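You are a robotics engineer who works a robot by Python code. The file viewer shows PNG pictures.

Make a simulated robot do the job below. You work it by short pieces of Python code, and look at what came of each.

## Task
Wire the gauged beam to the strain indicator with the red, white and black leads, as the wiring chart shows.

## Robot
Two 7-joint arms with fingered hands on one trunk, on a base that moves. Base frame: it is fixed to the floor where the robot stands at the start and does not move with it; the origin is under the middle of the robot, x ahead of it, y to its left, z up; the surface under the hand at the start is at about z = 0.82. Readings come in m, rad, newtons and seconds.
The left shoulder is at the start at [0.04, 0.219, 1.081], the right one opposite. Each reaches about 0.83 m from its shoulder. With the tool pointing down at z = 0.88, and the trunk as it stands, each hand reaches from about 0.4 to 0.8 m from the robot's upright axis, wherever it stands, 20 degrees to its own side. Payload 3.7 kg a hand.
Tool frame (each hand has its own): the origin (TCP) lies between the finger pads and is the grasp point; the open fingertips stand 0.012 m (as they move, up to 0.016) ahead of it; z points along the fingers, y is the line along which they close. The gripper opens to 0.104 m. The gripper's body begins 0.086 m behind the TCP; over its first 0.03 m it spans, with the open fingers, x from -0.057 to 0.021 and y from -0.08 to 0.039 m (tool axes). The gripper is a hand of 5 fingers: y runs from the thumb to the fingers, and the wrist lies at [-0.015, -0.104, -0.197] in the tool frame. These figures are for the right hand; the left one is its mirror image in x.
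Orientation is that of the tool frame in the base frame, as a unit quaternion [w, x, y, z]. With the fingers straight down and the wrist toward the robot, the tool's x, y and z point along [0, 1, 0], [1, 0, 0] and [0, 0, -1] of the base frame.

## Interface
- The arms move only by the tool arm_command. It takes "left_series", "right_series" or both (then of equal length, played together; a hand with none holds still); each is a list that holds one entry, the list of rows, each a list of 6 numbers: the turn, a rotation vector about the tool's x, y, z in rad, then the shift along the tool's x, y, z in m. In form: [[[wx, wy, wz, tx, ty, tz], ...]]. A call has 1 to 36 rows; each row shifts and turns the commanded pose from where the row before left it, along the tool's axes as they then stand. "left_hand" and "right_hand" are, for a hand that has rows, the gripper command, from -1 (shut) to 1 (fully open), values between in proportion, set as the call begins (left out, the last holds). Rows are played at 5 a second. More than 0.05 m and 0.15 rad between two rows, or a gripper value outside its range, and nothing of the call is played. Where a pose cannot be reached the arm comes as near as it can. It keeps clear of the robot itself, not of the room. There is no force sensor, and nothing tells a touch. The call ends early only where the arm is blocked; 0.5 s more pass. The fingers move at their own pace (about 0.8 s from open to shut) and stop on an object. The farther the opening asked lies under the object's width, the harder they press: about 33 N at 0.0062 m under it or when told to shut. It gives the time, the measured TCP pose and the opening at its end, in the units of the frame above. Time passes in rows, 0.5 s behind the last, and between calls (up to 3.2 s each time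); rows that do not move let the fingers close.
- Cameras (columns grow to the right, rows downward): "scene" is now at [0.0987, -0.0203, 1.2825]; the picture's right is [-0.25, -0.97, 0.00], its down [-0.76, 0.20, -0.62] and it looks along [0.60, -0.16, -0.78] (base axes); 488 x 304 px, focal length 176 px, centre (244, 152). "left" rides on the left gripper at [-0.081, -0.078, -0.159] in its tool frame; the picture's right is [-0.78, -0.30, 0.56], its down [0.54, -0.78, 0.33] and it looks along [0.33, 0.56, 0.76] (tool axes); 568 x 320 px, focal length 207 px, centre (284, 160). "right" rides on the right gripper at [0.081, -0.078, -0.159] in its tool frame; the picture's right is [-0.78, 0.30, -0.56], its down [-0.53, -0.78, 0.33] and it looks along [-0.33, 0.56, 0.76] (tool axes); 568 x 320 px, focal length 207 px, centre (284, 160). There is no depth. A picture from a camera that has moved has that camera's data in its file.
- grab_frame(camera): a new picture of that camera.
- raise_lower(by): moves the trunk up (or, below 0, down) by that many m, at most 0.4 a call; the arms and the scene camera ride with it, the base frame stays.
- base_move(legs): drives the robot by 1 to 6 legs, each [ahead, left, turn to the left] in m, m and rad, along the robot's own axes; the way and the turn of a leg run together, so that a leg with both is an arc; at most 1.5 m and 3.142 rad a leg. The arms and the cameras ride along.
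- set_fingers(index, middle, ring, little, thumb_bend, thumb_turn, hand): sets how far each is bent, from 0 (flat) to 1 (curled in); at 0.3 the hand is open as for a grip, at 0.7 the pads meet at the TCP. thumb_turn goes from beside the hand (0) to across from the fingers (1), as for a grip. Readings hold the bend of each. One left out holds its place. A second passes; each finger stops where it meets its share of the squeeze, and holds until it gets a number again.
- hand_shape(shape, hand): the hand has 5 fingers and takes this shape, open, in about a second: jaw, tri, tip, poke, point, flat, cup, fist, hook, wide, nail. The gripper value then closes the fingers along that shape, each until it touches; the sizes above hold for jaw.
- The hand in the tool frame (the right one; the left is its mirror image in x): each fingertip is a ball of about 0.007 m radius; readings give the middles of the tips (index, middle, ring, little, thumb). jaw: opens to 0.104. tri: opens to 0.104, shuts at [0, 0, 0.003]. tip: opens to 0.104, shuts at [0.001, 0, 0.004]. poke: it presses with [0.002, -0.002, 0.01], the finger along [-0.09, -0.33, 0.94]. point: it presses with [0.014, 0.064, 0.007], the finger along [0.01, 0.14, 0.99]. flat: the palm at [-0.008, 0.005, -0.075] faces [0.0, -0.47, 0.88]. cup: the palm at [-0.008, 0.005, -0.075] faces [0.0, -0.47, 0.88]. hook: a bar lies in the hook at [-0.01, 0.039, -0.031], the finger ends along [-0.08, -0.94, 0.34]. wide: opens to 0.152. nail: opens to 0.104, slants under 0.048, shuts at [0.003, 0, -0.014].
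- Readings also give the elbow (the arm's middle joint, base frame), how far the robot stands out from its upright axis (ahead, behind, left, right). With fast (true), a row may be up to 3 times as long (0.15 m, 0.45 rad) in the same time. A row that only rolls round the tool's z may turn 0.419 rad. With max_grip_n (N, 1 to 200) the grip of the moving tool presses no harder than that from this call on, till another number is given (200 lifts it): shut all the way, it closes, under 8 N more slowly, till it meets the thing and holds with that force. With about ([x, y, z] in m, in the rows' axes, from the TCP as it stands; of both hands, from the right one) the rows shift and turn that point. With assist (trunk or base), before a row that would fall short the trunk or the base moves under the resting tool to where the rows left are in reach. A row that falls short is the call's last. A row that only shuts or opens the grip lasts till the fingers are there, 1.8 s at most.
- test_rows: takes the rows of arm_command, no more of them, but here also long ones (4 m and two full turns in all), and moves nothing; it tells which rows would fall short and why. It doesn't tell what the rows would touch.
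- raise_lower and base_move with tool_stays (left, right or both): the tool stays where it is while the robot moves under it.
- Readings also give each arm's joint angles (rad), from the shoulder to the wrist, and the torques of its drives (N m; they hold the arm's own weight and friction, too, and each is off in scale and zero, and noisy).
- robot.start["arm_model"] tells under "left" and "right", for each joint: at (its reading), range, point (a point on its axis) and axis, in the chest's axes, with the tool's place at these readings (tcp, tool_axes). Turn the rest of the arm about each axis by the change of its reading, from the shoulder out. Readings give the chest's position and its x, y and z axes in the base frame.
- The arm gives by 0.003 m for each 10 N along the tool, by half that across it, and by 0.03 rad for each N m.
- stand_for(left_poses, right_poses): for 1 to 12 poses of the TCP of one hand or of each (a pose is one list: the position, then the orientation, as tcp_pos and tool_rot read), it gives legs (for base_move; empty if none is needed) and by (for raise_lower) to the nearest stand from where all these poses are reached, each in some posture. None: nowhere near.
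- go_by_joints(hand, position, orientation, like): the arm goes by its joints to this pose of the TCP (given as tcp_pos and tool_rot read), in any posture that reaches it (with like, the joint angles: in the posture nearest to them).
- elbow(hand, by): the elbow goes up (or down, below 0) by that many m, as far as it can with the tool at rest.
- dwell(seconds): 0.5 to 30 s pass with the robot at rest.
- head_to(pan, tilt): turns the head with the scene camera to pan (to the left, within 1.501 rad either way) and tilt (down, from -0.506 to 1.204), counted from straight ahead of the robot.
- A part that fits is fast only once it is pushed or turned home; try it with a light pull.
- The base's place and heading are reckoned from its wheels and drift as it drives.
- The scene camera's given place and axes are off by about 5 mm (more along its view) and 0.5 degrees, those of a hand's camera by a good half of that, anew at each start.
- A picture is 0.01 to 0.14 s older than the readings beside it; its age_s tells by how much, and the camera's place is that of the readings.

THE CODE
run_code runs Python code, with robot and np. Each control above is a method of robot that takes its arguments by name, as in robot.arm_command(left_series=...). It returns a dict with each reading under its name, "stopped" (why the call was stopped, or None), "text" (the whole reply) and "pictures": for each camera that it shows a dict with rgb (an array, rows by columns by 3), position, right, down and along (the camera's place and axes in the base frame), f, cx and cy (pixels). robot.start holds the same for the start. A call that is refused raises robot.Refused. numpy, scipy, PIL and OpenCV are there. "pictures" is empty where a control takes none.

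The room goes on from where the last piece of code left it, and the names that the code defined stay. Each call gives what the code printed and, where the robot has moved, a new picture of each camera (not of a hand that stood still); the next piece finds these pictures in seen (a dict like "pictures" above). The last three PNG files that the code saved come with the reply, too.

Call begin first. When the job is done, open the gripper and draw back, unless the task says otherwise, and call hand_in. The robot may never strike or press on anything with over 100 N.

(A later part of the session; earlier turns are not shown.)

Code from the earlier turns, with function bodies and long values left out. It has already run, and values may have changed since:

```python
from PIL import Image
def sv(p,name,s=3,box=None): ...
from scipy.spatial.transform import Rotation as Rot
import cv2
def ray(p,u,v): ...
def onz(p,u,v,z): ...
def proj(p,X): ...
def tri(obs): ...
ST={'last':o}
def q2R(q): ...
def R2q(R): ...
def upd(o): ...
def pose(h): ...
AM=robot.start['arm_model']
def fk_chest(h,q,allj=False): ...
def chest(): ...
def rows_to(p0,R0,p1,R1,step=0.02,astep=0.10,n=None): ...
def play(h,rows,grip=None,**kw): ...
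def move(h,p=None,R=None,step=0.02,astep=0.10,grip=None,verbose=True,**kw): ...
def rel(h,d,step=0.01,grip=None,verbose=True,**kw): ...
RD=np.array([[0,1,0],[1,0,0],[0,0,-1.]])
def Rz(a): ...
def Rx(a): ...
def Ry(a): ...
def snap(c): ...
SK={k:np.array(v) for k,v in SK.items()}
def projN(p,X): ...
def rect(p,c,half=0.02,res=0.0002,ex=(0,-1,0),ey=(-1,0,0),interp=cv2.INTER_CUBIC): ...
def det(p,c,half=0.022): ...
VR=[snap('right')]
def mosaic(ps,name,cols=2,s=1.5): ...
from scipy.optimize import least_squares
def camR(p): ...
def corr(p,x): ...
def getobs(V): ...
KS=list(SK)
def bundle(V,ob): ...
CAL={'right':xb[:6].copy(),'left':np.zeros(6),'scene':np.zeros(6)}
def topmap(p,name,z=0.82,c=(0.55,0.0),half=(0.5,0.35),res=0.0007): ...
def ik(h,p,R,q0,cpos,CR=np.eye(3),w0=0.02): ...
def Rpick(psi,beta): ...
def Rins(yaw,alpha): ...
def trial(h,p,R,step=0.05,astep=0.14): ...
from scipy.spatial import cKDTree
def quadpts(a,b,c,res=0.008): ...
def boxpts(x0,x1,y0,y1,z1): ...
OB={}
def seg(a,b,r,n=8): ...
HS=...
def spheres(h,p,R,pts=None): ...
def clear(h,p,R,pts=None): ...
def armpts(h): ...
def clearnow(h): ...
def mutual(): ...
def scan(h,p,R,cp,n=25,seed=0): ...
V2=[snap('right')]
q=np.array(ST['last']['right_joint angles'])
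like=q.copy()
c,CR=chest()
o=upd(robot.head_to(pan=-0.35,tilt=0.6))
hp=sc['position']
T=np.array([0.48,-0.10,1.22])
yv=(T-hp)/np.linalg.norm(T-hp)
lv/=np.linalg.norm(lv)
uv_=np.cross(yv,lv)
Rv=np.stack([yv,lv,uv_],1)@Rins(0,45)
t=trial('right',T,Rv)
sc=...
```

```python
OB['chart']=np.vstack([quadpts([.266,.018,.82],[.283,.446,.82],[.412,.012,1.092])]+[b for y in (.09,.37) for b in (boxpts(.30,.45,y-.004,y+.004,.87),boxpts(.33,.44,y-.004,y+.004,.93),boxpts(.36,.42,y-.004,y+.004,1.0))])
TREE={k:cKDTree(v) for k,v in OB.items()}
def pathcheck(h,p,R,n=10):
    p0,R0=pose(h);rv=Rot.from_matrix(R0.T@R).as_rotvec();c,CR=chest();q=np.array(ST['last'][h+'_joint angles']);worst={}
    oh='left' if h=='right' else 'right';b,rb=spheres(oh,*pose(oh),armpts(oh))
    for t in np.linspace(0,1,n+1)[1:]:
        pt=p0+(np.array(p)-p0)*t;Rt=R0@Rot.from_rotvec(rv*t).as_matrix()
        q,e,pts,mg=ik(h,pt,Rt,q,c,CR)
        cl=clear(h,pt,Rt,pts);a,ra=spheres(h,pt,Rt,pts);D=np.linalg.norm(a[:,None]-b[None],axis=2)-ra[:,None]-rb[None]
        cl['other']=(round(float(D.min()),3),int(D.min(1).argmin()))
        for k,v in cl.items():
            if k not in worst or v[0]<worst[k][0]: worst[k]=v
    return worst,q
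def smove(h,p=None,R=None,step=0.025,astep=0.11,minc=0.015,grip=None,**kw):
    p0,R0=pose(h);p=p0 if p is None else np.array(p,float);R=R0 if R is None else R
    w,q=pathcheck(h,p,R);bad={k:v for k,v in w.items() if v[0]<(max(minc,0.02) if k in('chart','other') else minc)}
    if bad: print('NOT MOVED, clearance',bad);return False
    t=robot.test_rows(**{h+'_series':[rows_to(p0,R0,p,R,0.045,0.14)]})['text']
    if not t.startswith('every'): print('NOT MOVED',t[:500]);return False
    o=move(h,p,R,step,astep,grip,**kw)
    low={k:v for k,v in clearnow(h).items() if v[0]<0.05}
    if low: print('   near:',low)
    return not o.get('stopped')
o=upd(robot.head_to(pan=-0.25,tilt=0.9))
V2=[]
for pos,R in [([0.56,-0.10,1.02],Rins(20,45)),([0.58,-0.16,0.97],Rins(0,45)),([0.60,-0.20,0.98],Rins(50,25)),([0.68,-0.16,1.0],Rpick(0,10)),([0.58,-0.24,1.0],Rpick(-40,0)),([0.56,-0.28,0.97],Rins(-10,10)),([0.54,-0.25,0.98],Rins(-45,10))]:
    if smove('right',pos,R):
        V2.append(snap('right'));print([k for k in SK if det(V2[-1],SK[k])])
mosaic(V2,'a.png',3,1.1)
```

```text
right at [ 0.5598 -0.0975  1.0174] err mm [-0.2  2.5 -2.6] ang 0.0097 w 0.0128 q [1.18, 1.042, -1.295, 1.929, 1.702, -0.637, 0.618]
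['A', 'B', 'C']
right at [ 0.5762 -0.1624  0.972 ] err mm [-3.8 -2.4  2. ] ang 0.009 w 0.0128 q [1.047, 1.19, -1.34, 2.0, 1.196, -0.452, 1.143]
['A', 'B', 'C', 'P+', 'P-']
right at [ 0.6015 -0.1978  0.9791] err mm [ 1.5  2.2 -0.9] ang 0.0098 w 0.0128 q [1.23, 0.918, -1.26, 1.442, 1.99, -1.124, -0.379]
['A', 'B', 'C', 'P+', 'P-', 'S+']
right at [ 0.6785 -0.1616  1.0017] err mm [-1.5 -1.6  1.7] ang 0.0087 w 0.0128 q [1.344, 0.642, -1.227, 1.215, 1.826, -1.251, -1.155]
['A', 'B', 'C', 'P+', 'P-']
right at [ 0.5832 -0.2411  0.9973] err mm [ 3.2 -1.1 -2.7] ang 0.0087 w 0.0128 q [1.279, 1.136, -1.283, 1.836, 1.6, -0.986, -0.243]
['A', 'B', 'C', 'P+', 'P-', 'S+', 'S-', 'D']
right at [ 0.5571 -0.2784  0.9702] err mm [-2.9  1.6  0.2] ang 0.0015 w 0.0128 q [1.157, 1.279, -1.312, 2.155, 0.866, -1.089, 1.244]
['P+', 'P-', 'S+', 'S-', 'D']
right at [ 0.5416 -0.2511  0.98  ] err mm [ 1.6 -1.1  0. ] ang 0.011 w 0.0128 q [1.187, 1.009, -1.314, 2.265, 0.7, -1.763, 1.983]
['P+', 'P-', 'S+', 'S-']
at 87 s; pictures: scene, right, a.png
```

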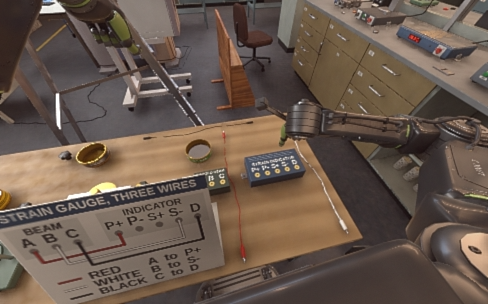

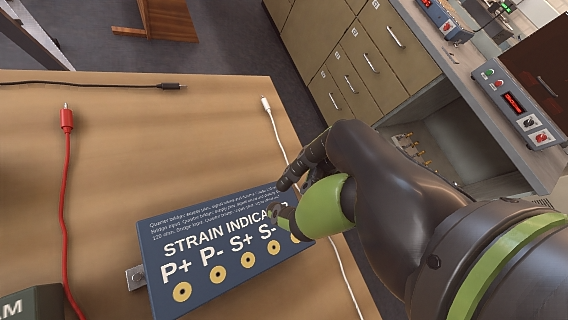

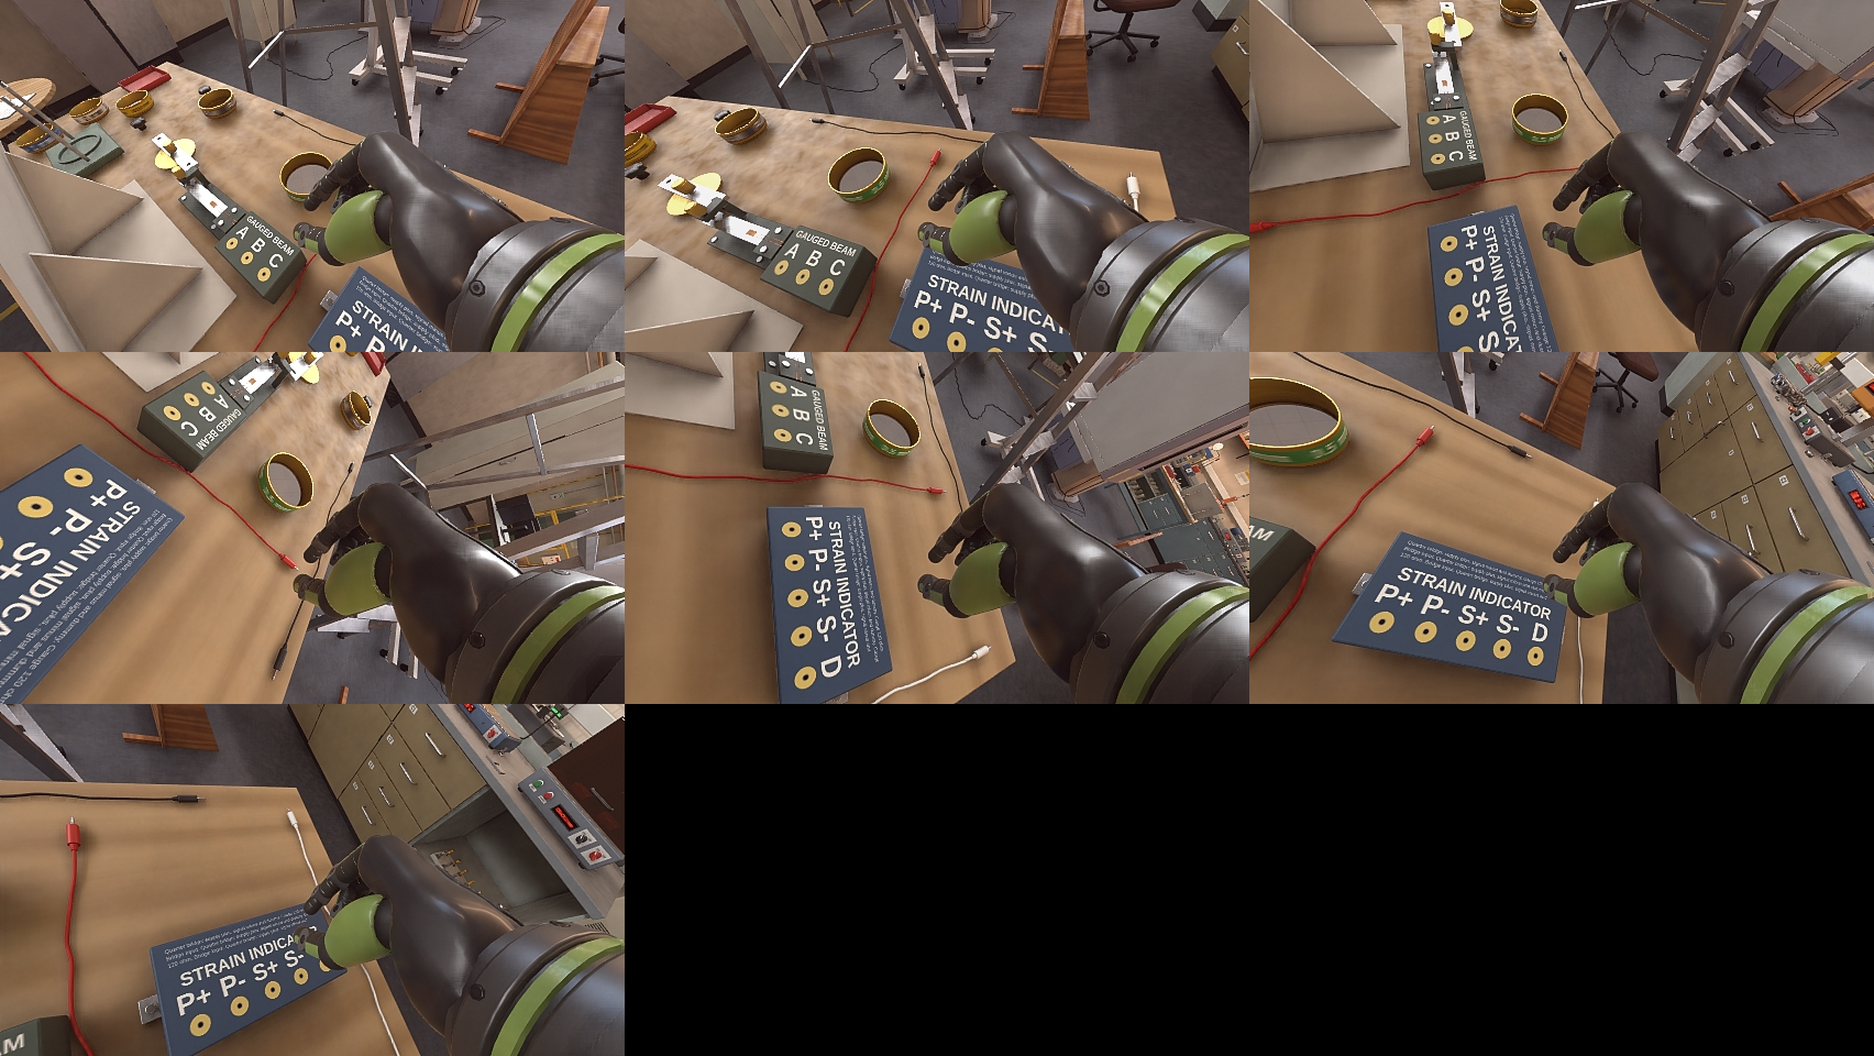

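```python
ob2=getobs(V2);xb2=bundle(V2,ob2)
def bundle2(sets,sig=(.0015,.0005)):
    # sets: list of (views,obs); shared cam offset; each set has its own planar frame (x,y,z,yaw,roll,pitch)
    ns=len(sets);nv=sum(len(v) for v,_ in sets)
    X0=np.array([SK[k] for k in KS])
    def res(x):
        X=x[6:30].reshape(8,3);fr=x[30:30+6*(ns-1)].reshape(-1,6);pv=x[30+6*(ns-1):].reshape(-1,6);r=[];j=0
        for si,(V,ob) in enumerate(sets):
            Xs=X if si==0 else (X-X0.mean(0))@Rot.from_rotvec(fr[si-1,:3]).as_matrix().T+X0.mean(0)+fr[si-1,3:]
            C=[corr(corr(p,pv[j+i]),x[:6]) for i,p in enumerate(V)];j+=len(V)
            for i,k,uv in ob: r+=list((proj(C[i],Xs[KS.index(k)])-uv)/0.1)
        n=len(r)
        r+=list(x[:3]/0.006)+list(x[3:6]/0.003)+list((pv/np.array([sig[0]]*3+[sig[1]]*3)).ravel())+list((X-X0).ravel()/0.05)
        r+=list((fr/np.array([.002,.002,.02,.02,.02,.001])).ravel())+list((X[:,2]-X[:,2].mean())/0.0003)
        return np.array(r)
    x0=np.r_[np.zeros(6),X0.ravel(),np.zeros(6*(ns-1)+6*nv)]
    s_=least_squares(res,x0,x_scale=0.001);cov=np.linalg.inv(s_.jac.T@s_.jac);n=2*sum(len(o) for _,o in sets)
    print('rms px',np.sqrt(np.mean(s_.fun[:n]**2))*.1,'cam',s_.x[:6],'+-',np.sqrt(np.diag(cov))[:6])
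    X=s_.x[6:30].reshape(8,3);print(np.c_[X,np.sqrt(np.diag(cov))[6:30].reshape(8,3)]);print(np.linalg.norm(np.diff(X,axis=0),axis=1));print(np.round(s_.x[30:].reshape(-1,6)*1000,1))
    return s_.x
ob1=getobs(VR)
xb3=bundle2([(V2,ob2),(VR,ob1)])
```

```text
rms px 0.05331821848950929 cam [-0.0018  0.0039 -0.0015 -0.001   0.0012 -0.0018] +- [0.0015 0.0026 0.0021 0.0008 0.0006 0.0006]
[[ 0.5058  0.0468  0.8695  0.0005  0.0016  0.002 ]
 [ 0.5043  0.0092  0.8692  0.0005  0.0013  0.0019]
 [ 0.5029 -0.0288  0.8693  0.0004  0.0011  0.0019]
 [ 0.4981 -0.1545  0.8695  0.0004  0.0004  0.0017]
 [ 0.4968 -0.1925  0.8698  0.0004  0.0003  0.0016]
 [ 0.4953 -0.2305  0.87    0.0004  0.0004  0.0017]
 [ 0.4939 -0.2682  0.8703  0.0004  0.0005  0.0018]
 [ 0.4925 -0.3062  0.8704  0.0005  0.0008  0.0023]]
[[-0.6405  0.314  -0.3243  0.1012  0.1601 -0.0362]
 [-0.1449  0.068   1.0075 -0.0112 -0.0095 -0.281 ]
 [ 1.5882  0.4265  0.3542 -0.0215 -0.5079  0.407 ]
 [-0.5579  0.0927 -0.3387 -0.0066  0.1534  0.0695]
 [-0.574  -0.8595 -0.9746 -0.1083  0.3384 -0.1964]
 [ 0.5526 -0.0842  0.2127  0.0069 -0.2167 -0.0211]
 [-0.2728  0.1522  0.0216  0.0306  0.0934  0.0386]]
rms px 0.04952848899261986 cam [-0.0007  0.0013 -0.0005 -0.0001  0.0012 -0.0018] +- [0.0013 0.0016 0.0018 0.0006 0.0005 0.0007]
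[[ 0.5058  0.0471  0.8701  0.0006  0.0008  0.0009]
 [ 0.5044  0.0092  0.8701  0.0005  0.0007  0.0009]
 [ 0.5029 -0.0288  0.8702  0.0005  0.0006  0.0008]
 [ 0.4983 -0.1544  0.8703  0.0004  0.0004  0.0008]
 [ 0.4969 -0.1924  0.8703  0.0004  0.0004  0.0008]
 [ 0.4955 -0.2303  0.8703  0.0004  0.0004  0.0008]
 [ 0.4941 -0.2682  0.8702  0.0005  0.0005  0.0008]
 [ 0.4927 -0.3062  0.8703  0.0005  0.0005  0.0009]]
[0.038  0.038  0.1257 0.038  0.038  0.0379 0.038 ]
[[-0.9  0.   1.1 -0.3 -0.2  0.1]
 [-0.7 -0.  -0.3  0.1  0.2 -0.1]
 [-0.3  0.1  1.6 -0.2 -0.  -0.5]
 [ 1.2  0.4  0.1 -0.1 -0.6  0.6]
 [-0.3  0.7 -0.8  0.2  0.4  0.1]
 [-0.6 -0.5 -1.1 -0.   0.5 -0.1]
 [ 0.4 -0.3  0.4 -0.  -0.3 -0.1]
 [-0.6 -0.1  0.2 -0.1  0.3  0.2]
 [ 0.4  0.6  1.1 -0.5 -0.9  0.4]
 [ 0.9  1.3  0.8  0.  -0.3  1. ]
 [ 0.5 -0.1 -2.   0.8 -0.  -0.3]
 [-1.8 -0.9  1.7  0.1  0.6 -0.8]
 [-0.5 -1.4 -0.9 -0.6  0.3 -0.4]
 [ 1.5  0.3 -0.9  0.3 -0.3  0.2]]
at 87 s; pictures: none, as the robot has not moved
```

```python
CAL['right']=xb3[:6].copy()
for i,k in enumerate(KS): SK[k]=xb3[6+3*i:9+3*i].copy()
def csnap(c): return corr(snap(c),CAL[c])
def patch(p,c,half=0.035,res=0.00015,grid=0.01,ex=(0,-1,0),ey=(-1,0,0),marks=()):
    im,X=rect(p,c,half,res,ex,ey);im=im.copy();H,W=im.shape[:2];ov=im.copy()
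    for a in np.arange(-20,21)*grid:
        u=int(round(W/2+a/res));v=int(round(H/2+a/res));col=(0,255,255) if abs(a)>1e-9 else (0,255,0)
        cv2.line(ov,(u,0),(u,H),col,1);cv2.line(ov,(0,v),(W,v),col,1)
    im=cv2.addWeighted(im,0.6,ov,0.4,0)
    return im
ok=smove('right',[0.66,-0.13,0.96],Rpick(-30,25),grip=-0.4)
W1=csnap('right')
ok=smove('right',[0.745,-0.085,0.885],Rpick(-3,35))
W2=csnap('right')
c=[0.765,-0.075,0.826]
mosaic([patch(p,c) for p in [corr(V2[i],CAL['right']) for i in (3,4,5,6)]+[W1,W2]],'a.png',3,1)
```

```text
right at [ 0.6593 -0.1286  0.9593] err mm [-0.7  1.4 -0.7] ang 0.0125 w 0.0316 q [1.466, 0.759, -1.669, 1.782, 0.986, -0.78, 0.058]
right at [ 0.7469 -0.0865  0.8846] err mm [ 1.9 -1.5 -0.4] ang 0.0067 w 0.0316 q [1.325, 0.503, -1.691, 1.201, 1.693, -0.429, -1.178]
at 93 s; pictures: scene, right, a.png
```

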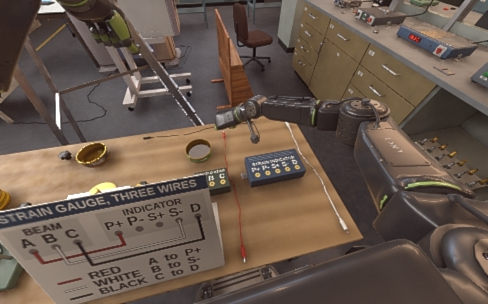

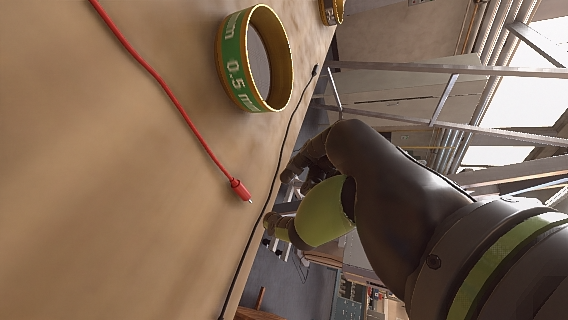

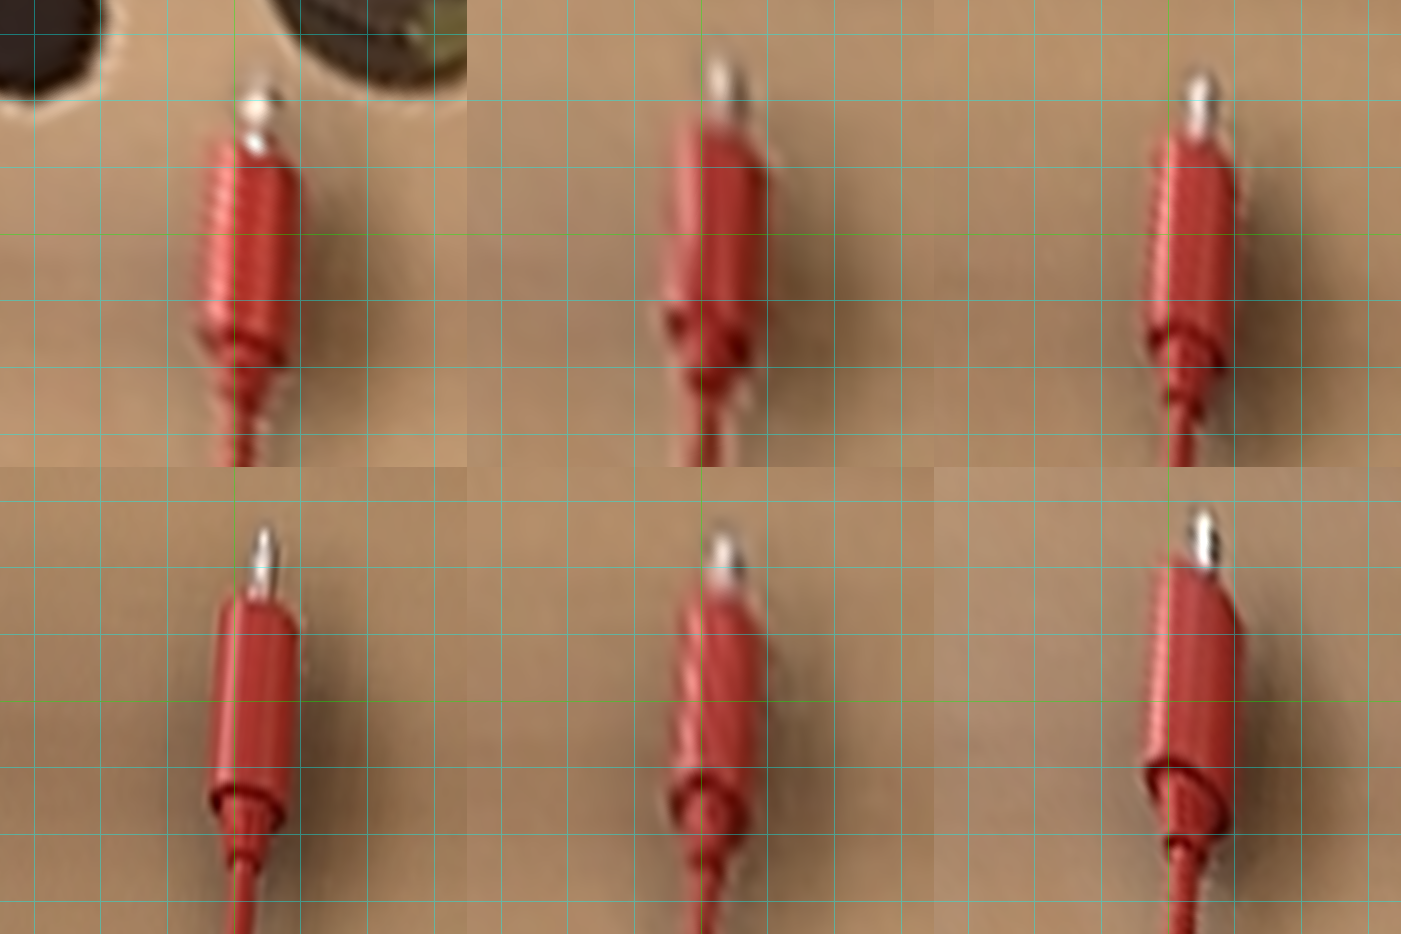

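```python
PC=np.array([0.0005,0,0.0035])
HS[0]=([.081+.004,-.078-.007,-.159-.009],.024)
def tips(h='right'):
    p,R=pose(h);f=np.array(ST['last'][h+'_fingertips']);return p+f[0]@R.T,p+f[4]@R.T
def fine(h,p,R,tol=0.0008,n=3,step=0.006,**kw):
    for i in range(n):
        p0,R0=pose(h)
        if i and np.linalg.norm(p0-p)<tol: break
        o=move(h,p,R,step,0.05,verbose=False,**kw)
        if o.get('stopped'): break
    p0,R0=pose(h);print(h,'fine at',p0,'err mm',np.round((p0-p)*1000,1),'ang',round(np.linalg.norm(Rot.from_matrix(R.T@R0).as_rotvec()),4),'w',ST['last'][h+'_grip_width'])
Rp=Rpick(-3.5,41);G=np.array([0.7595,-0.0778,0.8275])
print(clear('right',G-Rp@PC,Rp))
smove('right',G-Rp@PC+[0,0,0.02],Rp,step=0.012,grip=-0.48)
fine('right',G-Rp@PC+[0,0,0.012],Rp)
print(tips())
W3=csnap('right');sv(W3,'a.png',8,(220,140,340,260))
mosaic([patch(W3,c),patch(W2,c)],'b.png',2,1)
```

```text
{'chart': (0.248, 0), 'beam': (0.083, 0), 'ind': (0.007, 0), 'sieve': (0.027, 7), 'stuff': (0.335, 7), 'table': (0.03, 8)}
right at [ 0.7564 -0.0782  0.8516] err mm [-1.2 -0.5  1.1] ang 0.0078 w 0.0252 q [1.236, 0.457, -1.691, 1.133, 1.611, -0.281, -1.206]
   near: {'ind': (0.028, 0), 'sieve': (0.037, 7)}
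right fine at [ 0.7583 -0.0785  0.8421] err mm [ 0.7 -0.8 -0.4] ang 0.0077 w 0.0252
(array([ 0.7619, -0.0591,  0.8388]), array([ 0.7584, -0.0989,  0.8393]))
at 97 s; pictures: scene, right, a.png, b.png
```

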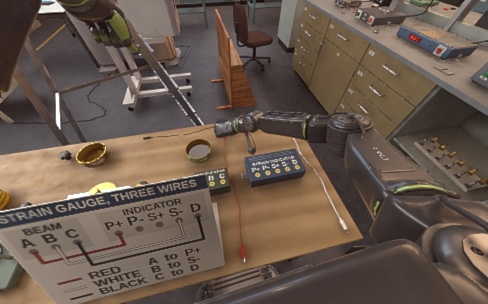

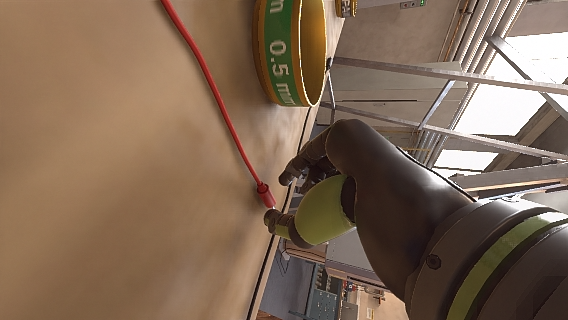

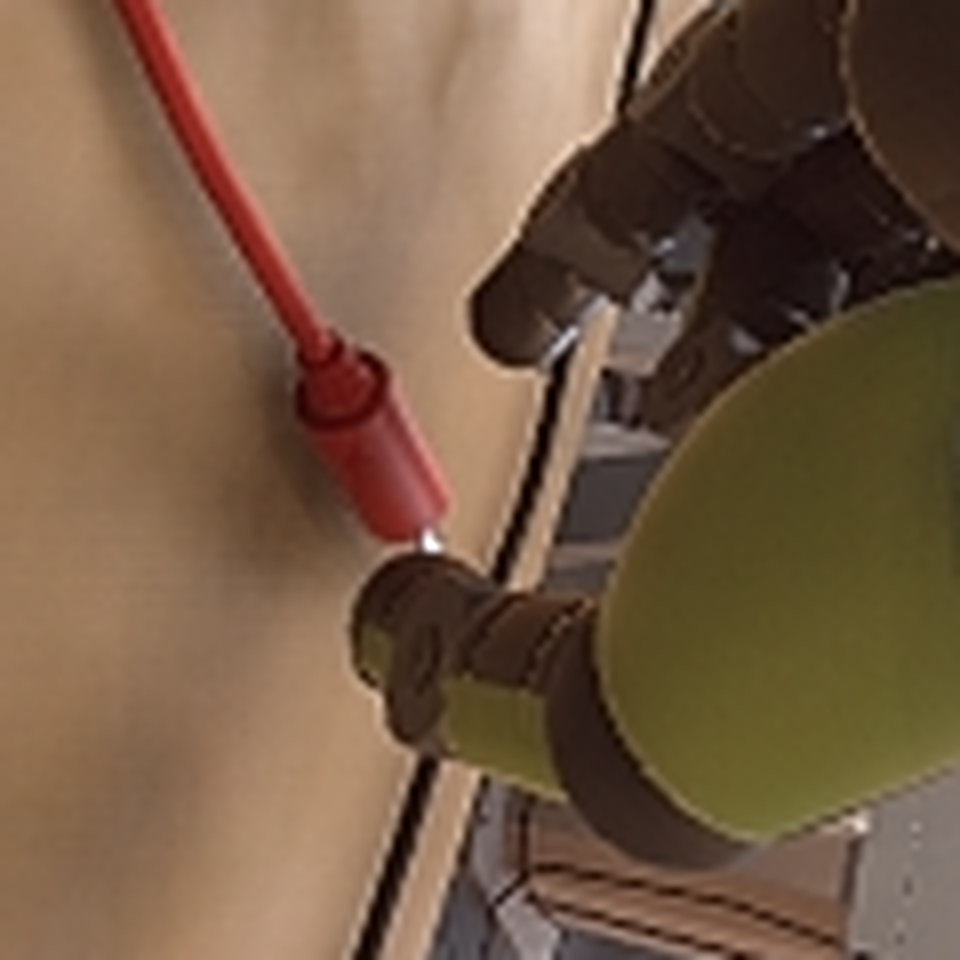

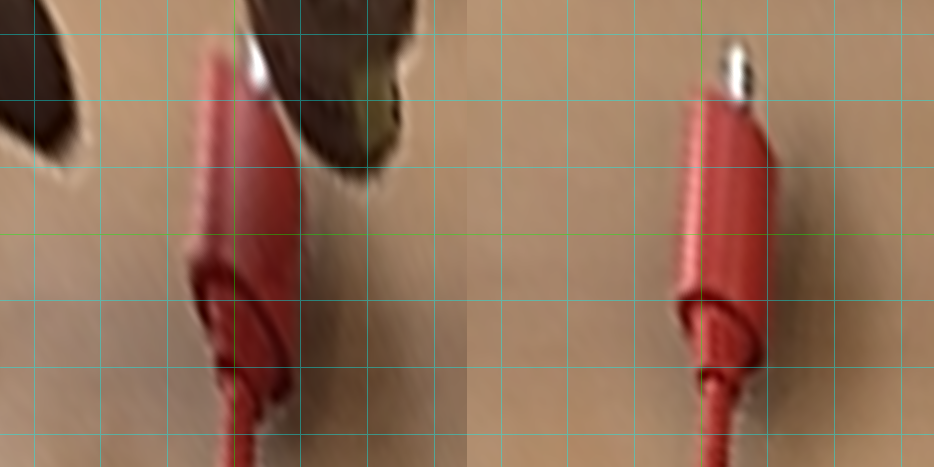

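```python
rel('right',[0,0.0008,-0.0112],step=0.004)
print(tips())
W4=csnap('right')
o=play('right',[[0]*6]*6,grip=-1,max_grip_n=8);print(o['right_grip_width'],o['right_fingertips'],o['right_tcp_pos']);print(tips())
W5=csnap('right')
def crop(p,box=(220,140,340,260)): return p['rgb'][box[1]:box[3],box[0]:box[2]]
mosaic([crop(W4),crop(W5)],'a.png',2,7)
```

```text
right at [ 0.7599 -0.0779  0.831 ] moved mm [  1.6   0.6 -11.1] w 0.0252
(array([ 0.7635, -0.0585,  0.8277]), array([ 0.76  , -0.0983,  0.8282]))
0.0085 [[0.0009, 0.0093, 0.0034], [-0.0087, -0.0026, -0.0526], [-0.0245, -0.0071, -0.0606], [-0.0365, -0.0085, -0.0664], [-0.0001, -0.0126, 0.0026]] [0.76, -0.0781, 0.8314]
(array([ 0.7621, -0.0689,  0.8283]), array([ 0.7611, -0.0908,  0.8294]))
at 100 s; pictures: scene, right, a.png
```

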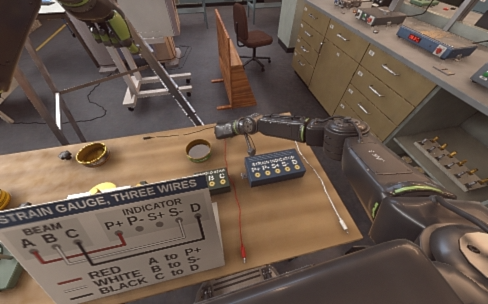

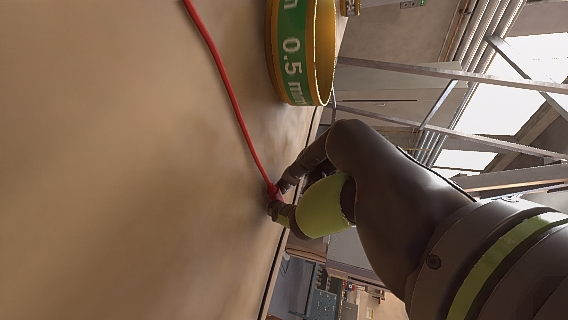

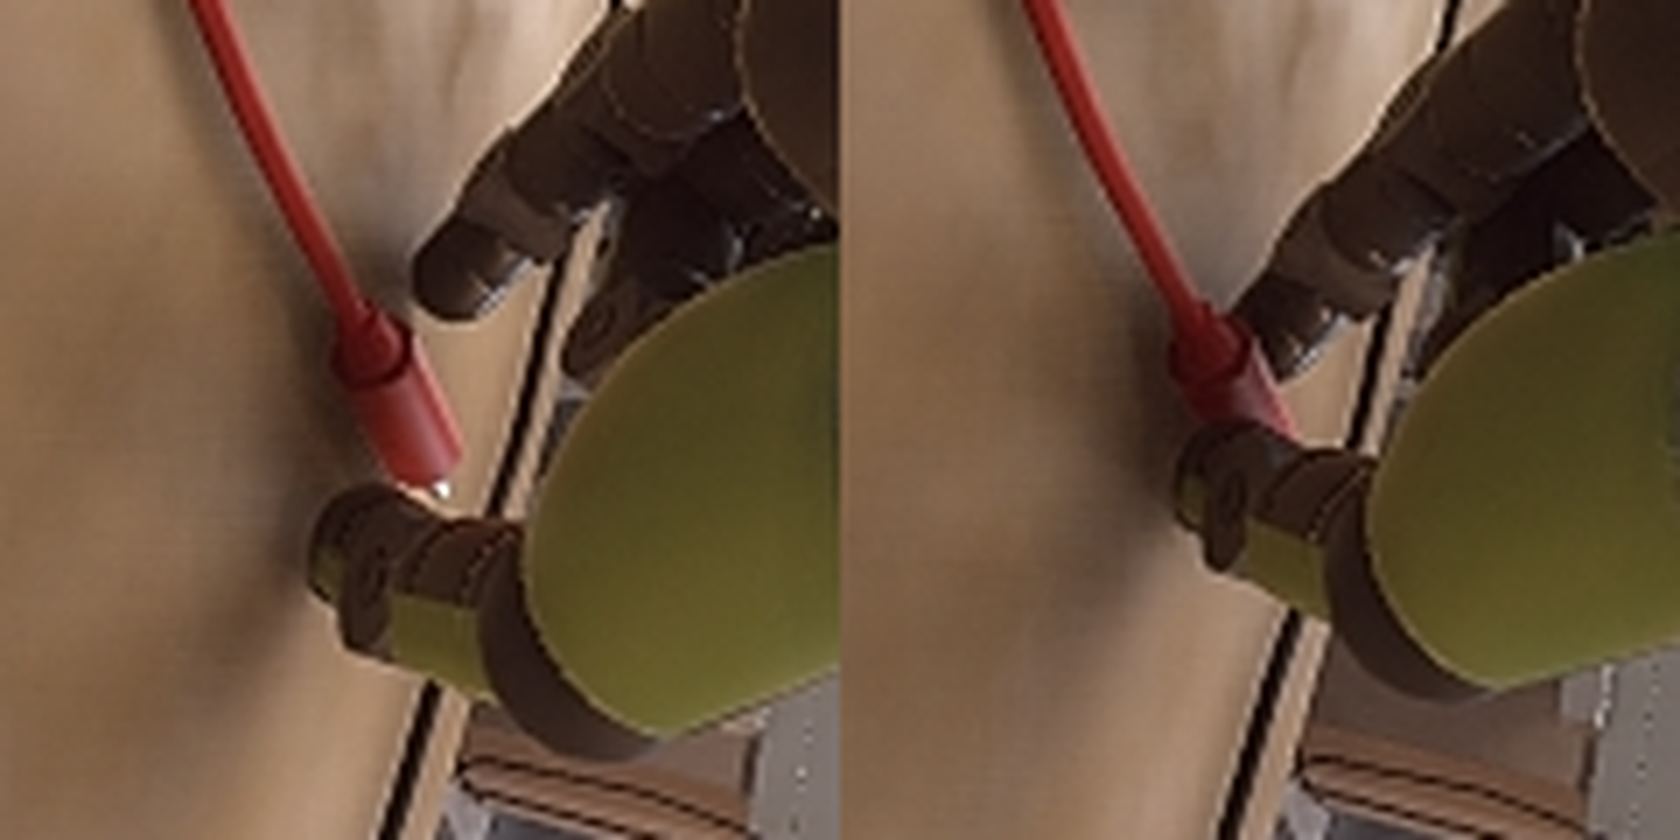

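```python
rel('right',[-0.004,0,0.025],step=0.006)
W6=csnap('right')
o=rel('right',[-0.03,0,0.05],step=0.012);print(o['right_fingertips'])
W7=csnap('right')
mosaic([crop(W5),crop(W6),crop(W7)],'a.png',3,5)
sv(snap('scene'),'b.png',6,(160,90,320,280))
```

```text
right at [ 0.7547 -0.0766  0.855 ] moved mm [-5.3  1.5 23.6] w 0.0081
right at [ 0.7234 -0.0773  0.9074] moved mm [-31.3  -0.7  52.4] w 0.0081
[[0.0032, 0.0101, 0.0041], [-0.0093, -0.0032, -0.0548], [-0.0251, -0.0061, -0.0634], [-0.038, -0.006, -0.0683], [0.0, -0.0137, 0.0034]]
at 103 s; pictures: scene, right, a.png, b.png
```

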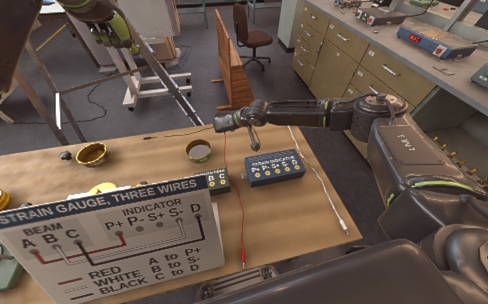

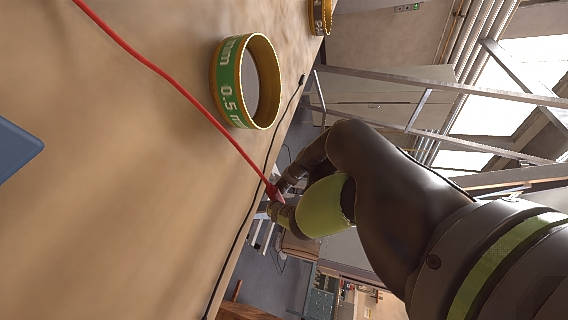

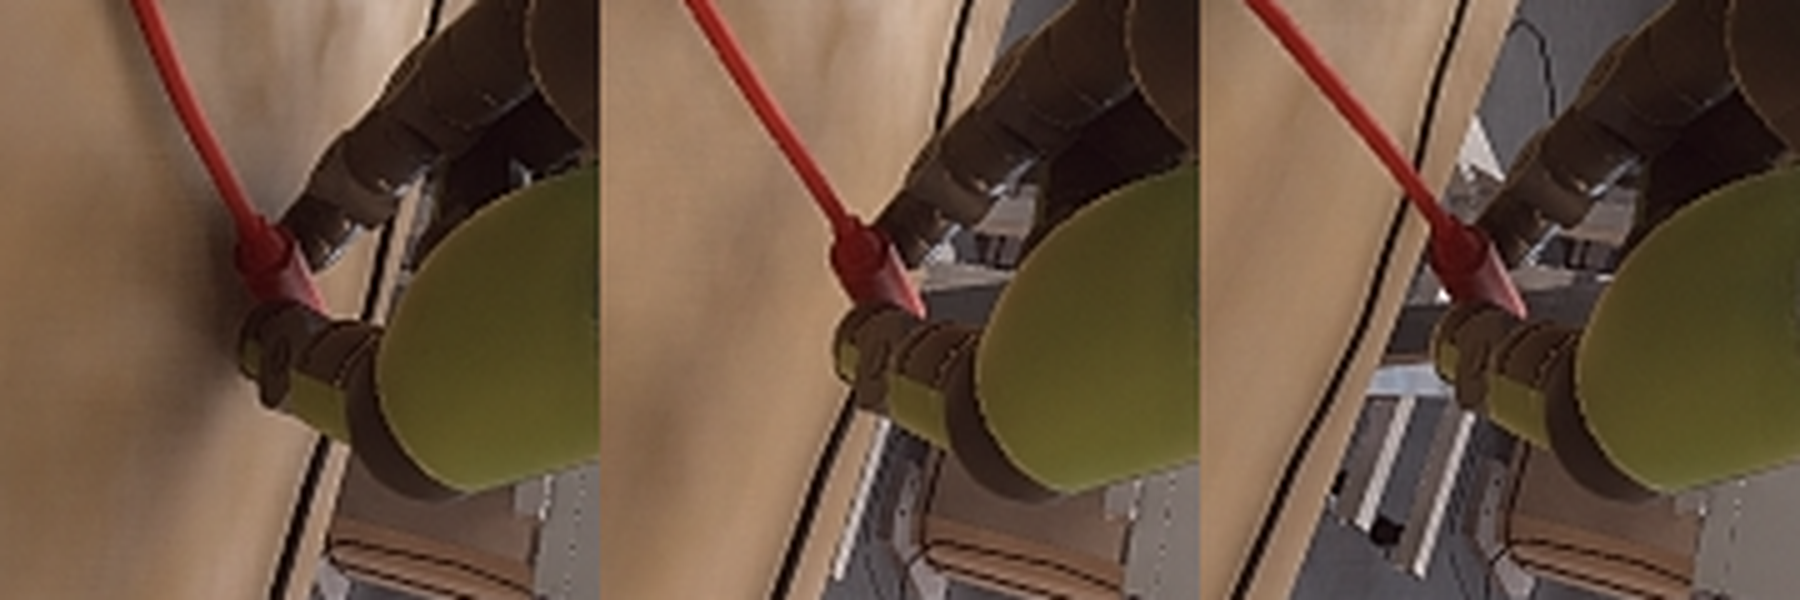

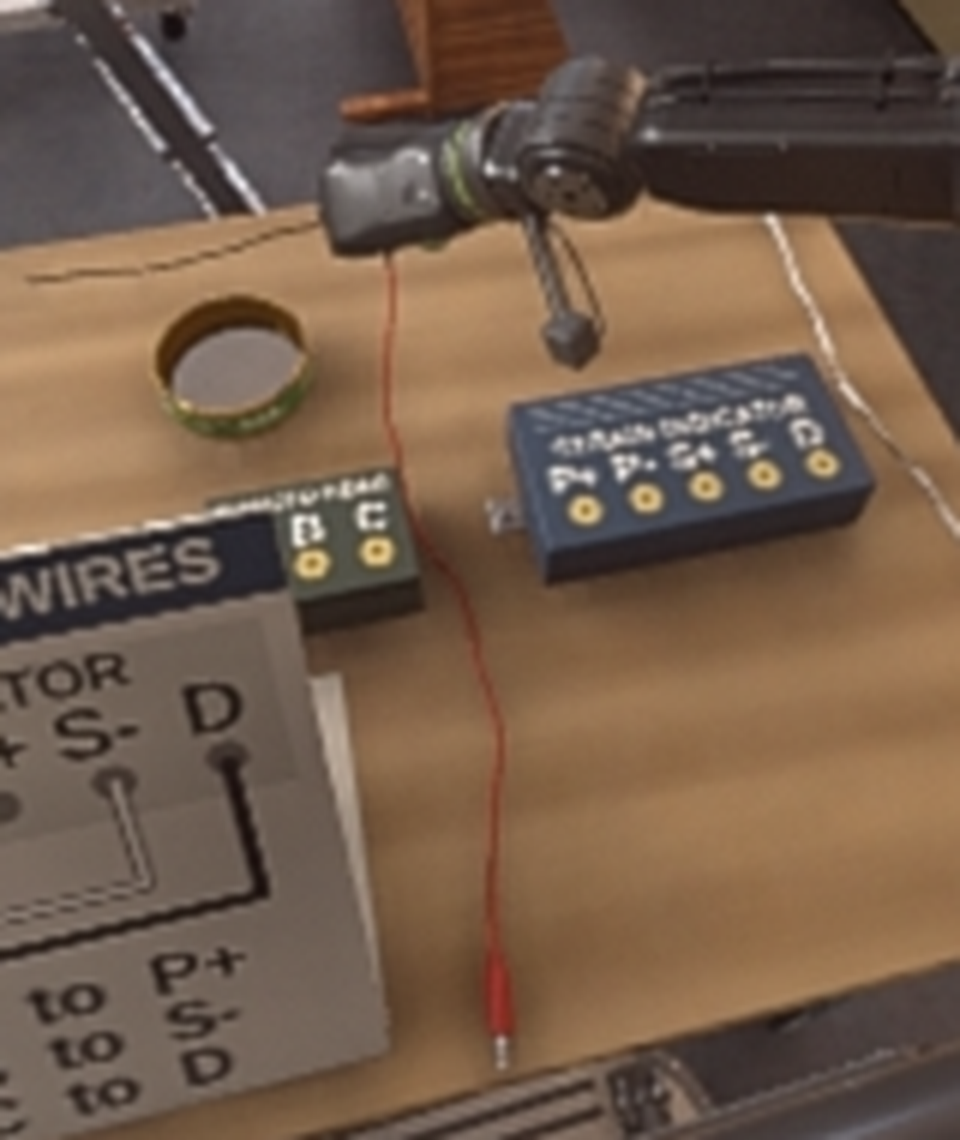

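```python
o=play('right',[[0]*6]*4,grip=-1,max_grip_n=18);print(o['right_grip_width'],o['right_fingertips'])
W8=csnap('right');mosaic([crop(W7),crop(W8)],'a.png',2,6)
sc=snap('scene');print('near plug',onz(sc,160+499/6,90+995/6,.826))
CAMT={}
for h in ['left','right']:
    p=snap(h);P_,R_=pose(h);CAMT[h]=(R_.T@(p['position']-P_),R_.T@camR(p))
print(CAMT)
def observer(T,Cdes,q0,cp=None,avoid=None,n=6,seed=0,uvdes=(400,150)):
    c,CR=chest()
    if cp is not None: c=np.array(cp)
    lo,hi=np.array(AM['left']['range']).T;rng=np.random.default_rng(seed);out=[]
    def ev(q):
        tp,TR,pts,_=fk_chest('left',q,True);off=np.array([.0035,0,-.0024]);p=c+CR@(tp+off);R=CR@TR;pts=c+(pts+off)@CR.T
        cc=p+R@CAMT['left'][0];d=(R@CAMT['left'][1]).T@(T-cc);uv=np.array([284,160])+206.6*d[:2]/max(d[2],0.02)
        return p,R,pts,cc,uv,d
    def f(q):
        p,R,pts,cc,uv,d=ev(q);C,r=spheres('left',p,R,pts)
        res=list((cc-Cdes)/0.03)+[(uv[0]-uvdes[0])/70,(uv[1]-uvdes[1])/70,max(0,345-uv[0])/5,min(d[2]-0.05,0)*100]
        for k,t in TREE.items(): res+=list(np.maximum(0,(0.055 if k=='chart' else 0.035)-(t.query(C)[0]-r))/0.004)
        res+=list(np.maximum(0,0.06-(C[:,2]-.82-r))/0.004)
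        if avoid is not None:
            b,rb=avoid;res+=list(np.maximum(0,0.05-(np.linalg.norm(C[:,None]-b[None],axis=2)-r[:,None]-rb[None]).min(1))/0.004)
        res+=list(np.maximum(0,0.2-np.minimum(q-lo,hi-q))/0.05)+list((q-q0)*0.25)
        return np.array(res)
    for i in range(n):
        r_=least_squares(f,np.clip(q0+(rng.normal(0,.5,7) if i else 0),lo+.03,hi-.03),bounds=(lo+.02,hi-.02),max_nfev=50)
        out.append((r_.cost,r_.x,*ev(r_.x)))
    out.sort(key=lambda a:a[0])
    for cst,q,p,R,pts,cc,uv,d in out[:2]: print('cost %.2f'%cst,'q',np.round(q,2),'tcp',np.round(p,3),'cam',np.round(cc,3),'uv',np.round(uv),'dist %.3f'%np.linalg.norm(d),'elb',np.round(pts[3],2),{k:v[0] for k,v in clear('left',p,R,pts).items()})
    return out[0]
ql=np.array(ST['last']['left_joint angles'])
TA=SK['A']+[0,0,0.02]
av=spheres('right',SK['A']+[0,0,0.04],Rins(30,49))
for Cd in ([0.53,0.21,0.98],[0.60,0.19,0.98],[0.67,0.10,0.98]):
    ob_=observer(TA,np.array(Cd),ql,avoid=av)
```

```text
0.0069 [[0.0017, 0.0088, 0.005], [-0.0076, -0.0024, -0.0577], [-0.0255, -0.0055, -0.0649], [-0.0368, -0.0045, -0.0696], [0.001, -0.0119, 0.0032]]
near plug [ 0.2756 -0.0375  0.826 ]
{'left': (array([-0.0801, -0.0784, -0.157 ]), array([[-0.775 ,  0.5335,  0.3386],
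       [-0.293 , -0.7783,  0.5553],
       [ 0.5599,  0.3311,  0.7595]])), 'right': (array([ 0.0825, -0.0777, -0.1584]), array([[-0.7759, -0.5352, -0.3338],
       [ 0.297 , -0.7768,  0.5553],
       [-0.5566,  0.3317,  0.7617]]))}
cost 2.09 q [ 1.63  0.6  -2.12  1.45  2.67 -0.56 -1.87] tcp [0.629 0.077 0.909] cam [0.527 0.201 1.016] uv [358.  65.] dist 0.200 elb [0.41 0.38 1.22] {'chart': 0.055, 'beam': 0.074, 'ind': 0.188, 'sieve': 0.076, 'stuff': 0.128, 'table': 0.113}
cost 2.19 q [ 1.64  0.55 -2.2   1.4   2.66 -0.57 -1.66] tcp [0.619 0.088 0.882] cam [0.522 0.191 1.014] uv [350.  69.] dist 0.190 elb [0.42 0.37 1.23] {'chart': 0.055, 'beam': 0.049, 'ind': 0.186, 'sieve': 0.05, 'stuff': 0.129, 'table': 0.088}
cost 0.48 q [ 1.76  0.6  -2.37  1.55  2.66 -1.34  1.81] tcp [0.442 0.118 0.943] cam [0.617 0.185 0.986] uv [415. 172.] dist 0.201 elb [0.41 0.39 1.25] {'chart': 0.055, 'beam': 0.069, 'ind': 0.27, 'sieve': 0.134, 'stuff': 0.096, 'table': 0.105}
cost 0.48 q [ 1.76  0.6  -2.37  1.55  2.66 -1.34  1.81] tcp [0.442 0.118 0.943] cam [0.617 0.185 0.986] uv [415. 172.] dist 0.201 elb [0.41 0.39 1.25] {'chart': 0.055, 'beam': 0.069, 'ind': 0.27, 'sieve': 0.134, 'stuff': 0.096, 'table': 0.105}
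cost 0.14 q [ 1.57  0.31 -2.23  1.01  2.45 -1.81  1.25] tcp [0.484 0.135 0.937] cam [0.669 0.1   0.981] uv [400. 154.] dist 0.194 elb [0.45 0.3  1.2 ] {'chart': 0.055, 'beam': 0.042, 'ind': 0.242, 'sieve': 0.102, 'stuff': 0.095, 'table': 0.092}
cost 0.14 q [ 1.57  0.31 -2.23  1.01  2.45 -1.81  1.25] tcp [0.484 0.135 0.937] cam [0.669 0.1   0.981] uv [400. 154.] dist 0.194 elb [0.45 0.3  1.2 ] {'chart': 0.055, 'beam': 0.042, 'ind': 0.242, 'sieve': 0.102, 'stuff': 0.095, 'table': 0.092}
at 104 s; pictures: scene, a.png
```

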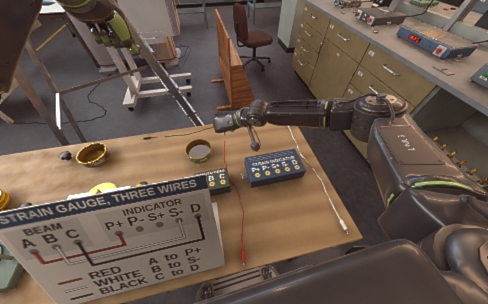

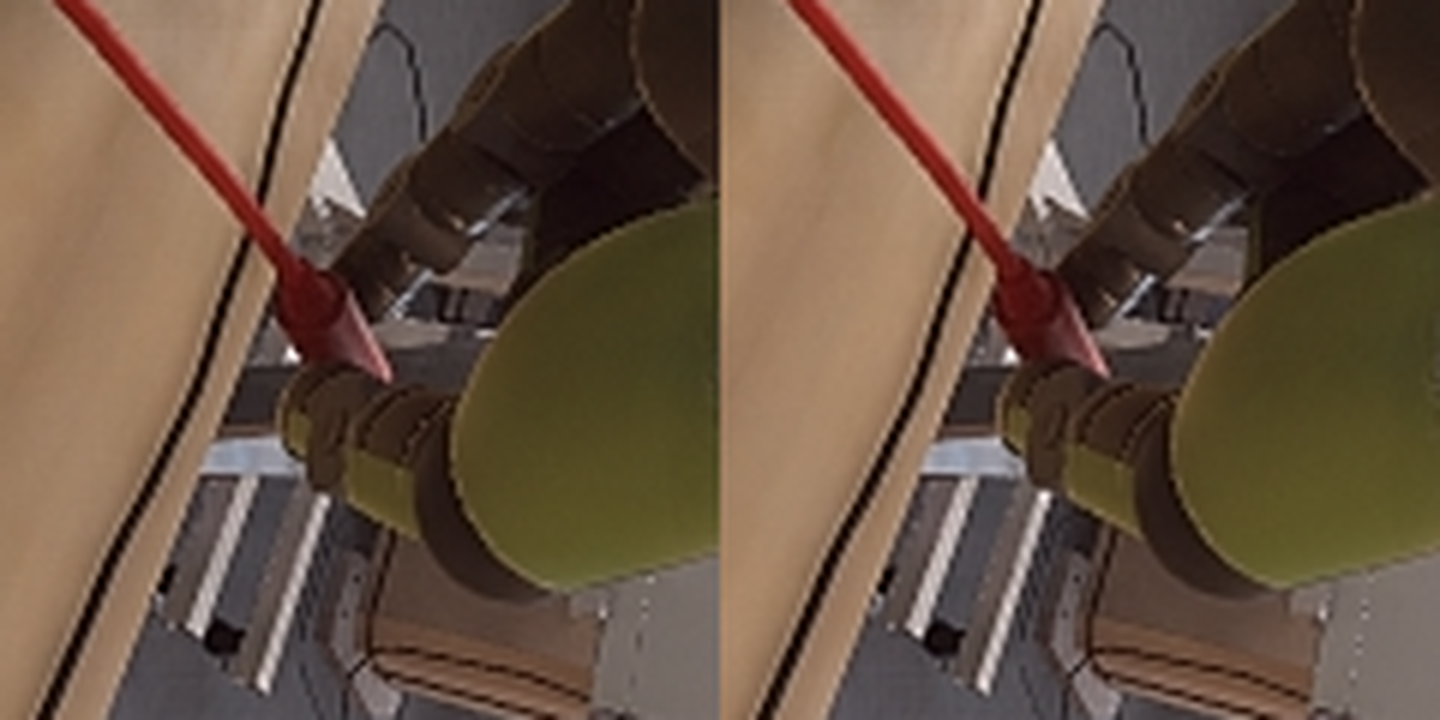

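```python
CAMT['left']=(np.array([-.081,-.078,-.159]),CAMT['left'][1]);CAMT['right']=(np.array([.081,-.078,-.159]),CAMT['right'][1])
smove('right',[0.69,-0.08,1.0],Rpick(-20,20),step=0.02,astep=0.08)
X1=csnap('right')
smove('right',[0.60,-0.07,1.04],Rins(35,49),step=0.02,astep=0.08)
X2=csnap('right');mosaic([X1,X2],'a.png',2,1.6)
sc=snap('scene');sv(sc,'b.png',5,(140,50,340,290))
```

```text
right at [ 0.6904 -0.0804  0.9982] err mm [ 0.4 -0.4 -1.8] ang 0.0027 w 0.0069 q [1.569, 0.595, -1.67, 1.529, 1.44, -0.757, -0.344]
right at [ 0.5996 -0.0701  1.0402] err mm [-0.4 -0.1  0.2] ang 0.0062 w 0.0071 q [1.319, 0.803, -1.4, 1.52, 2.22, -0.836, 0.056]
at 111 s; pictures: scene, right, a.png, b.png
```

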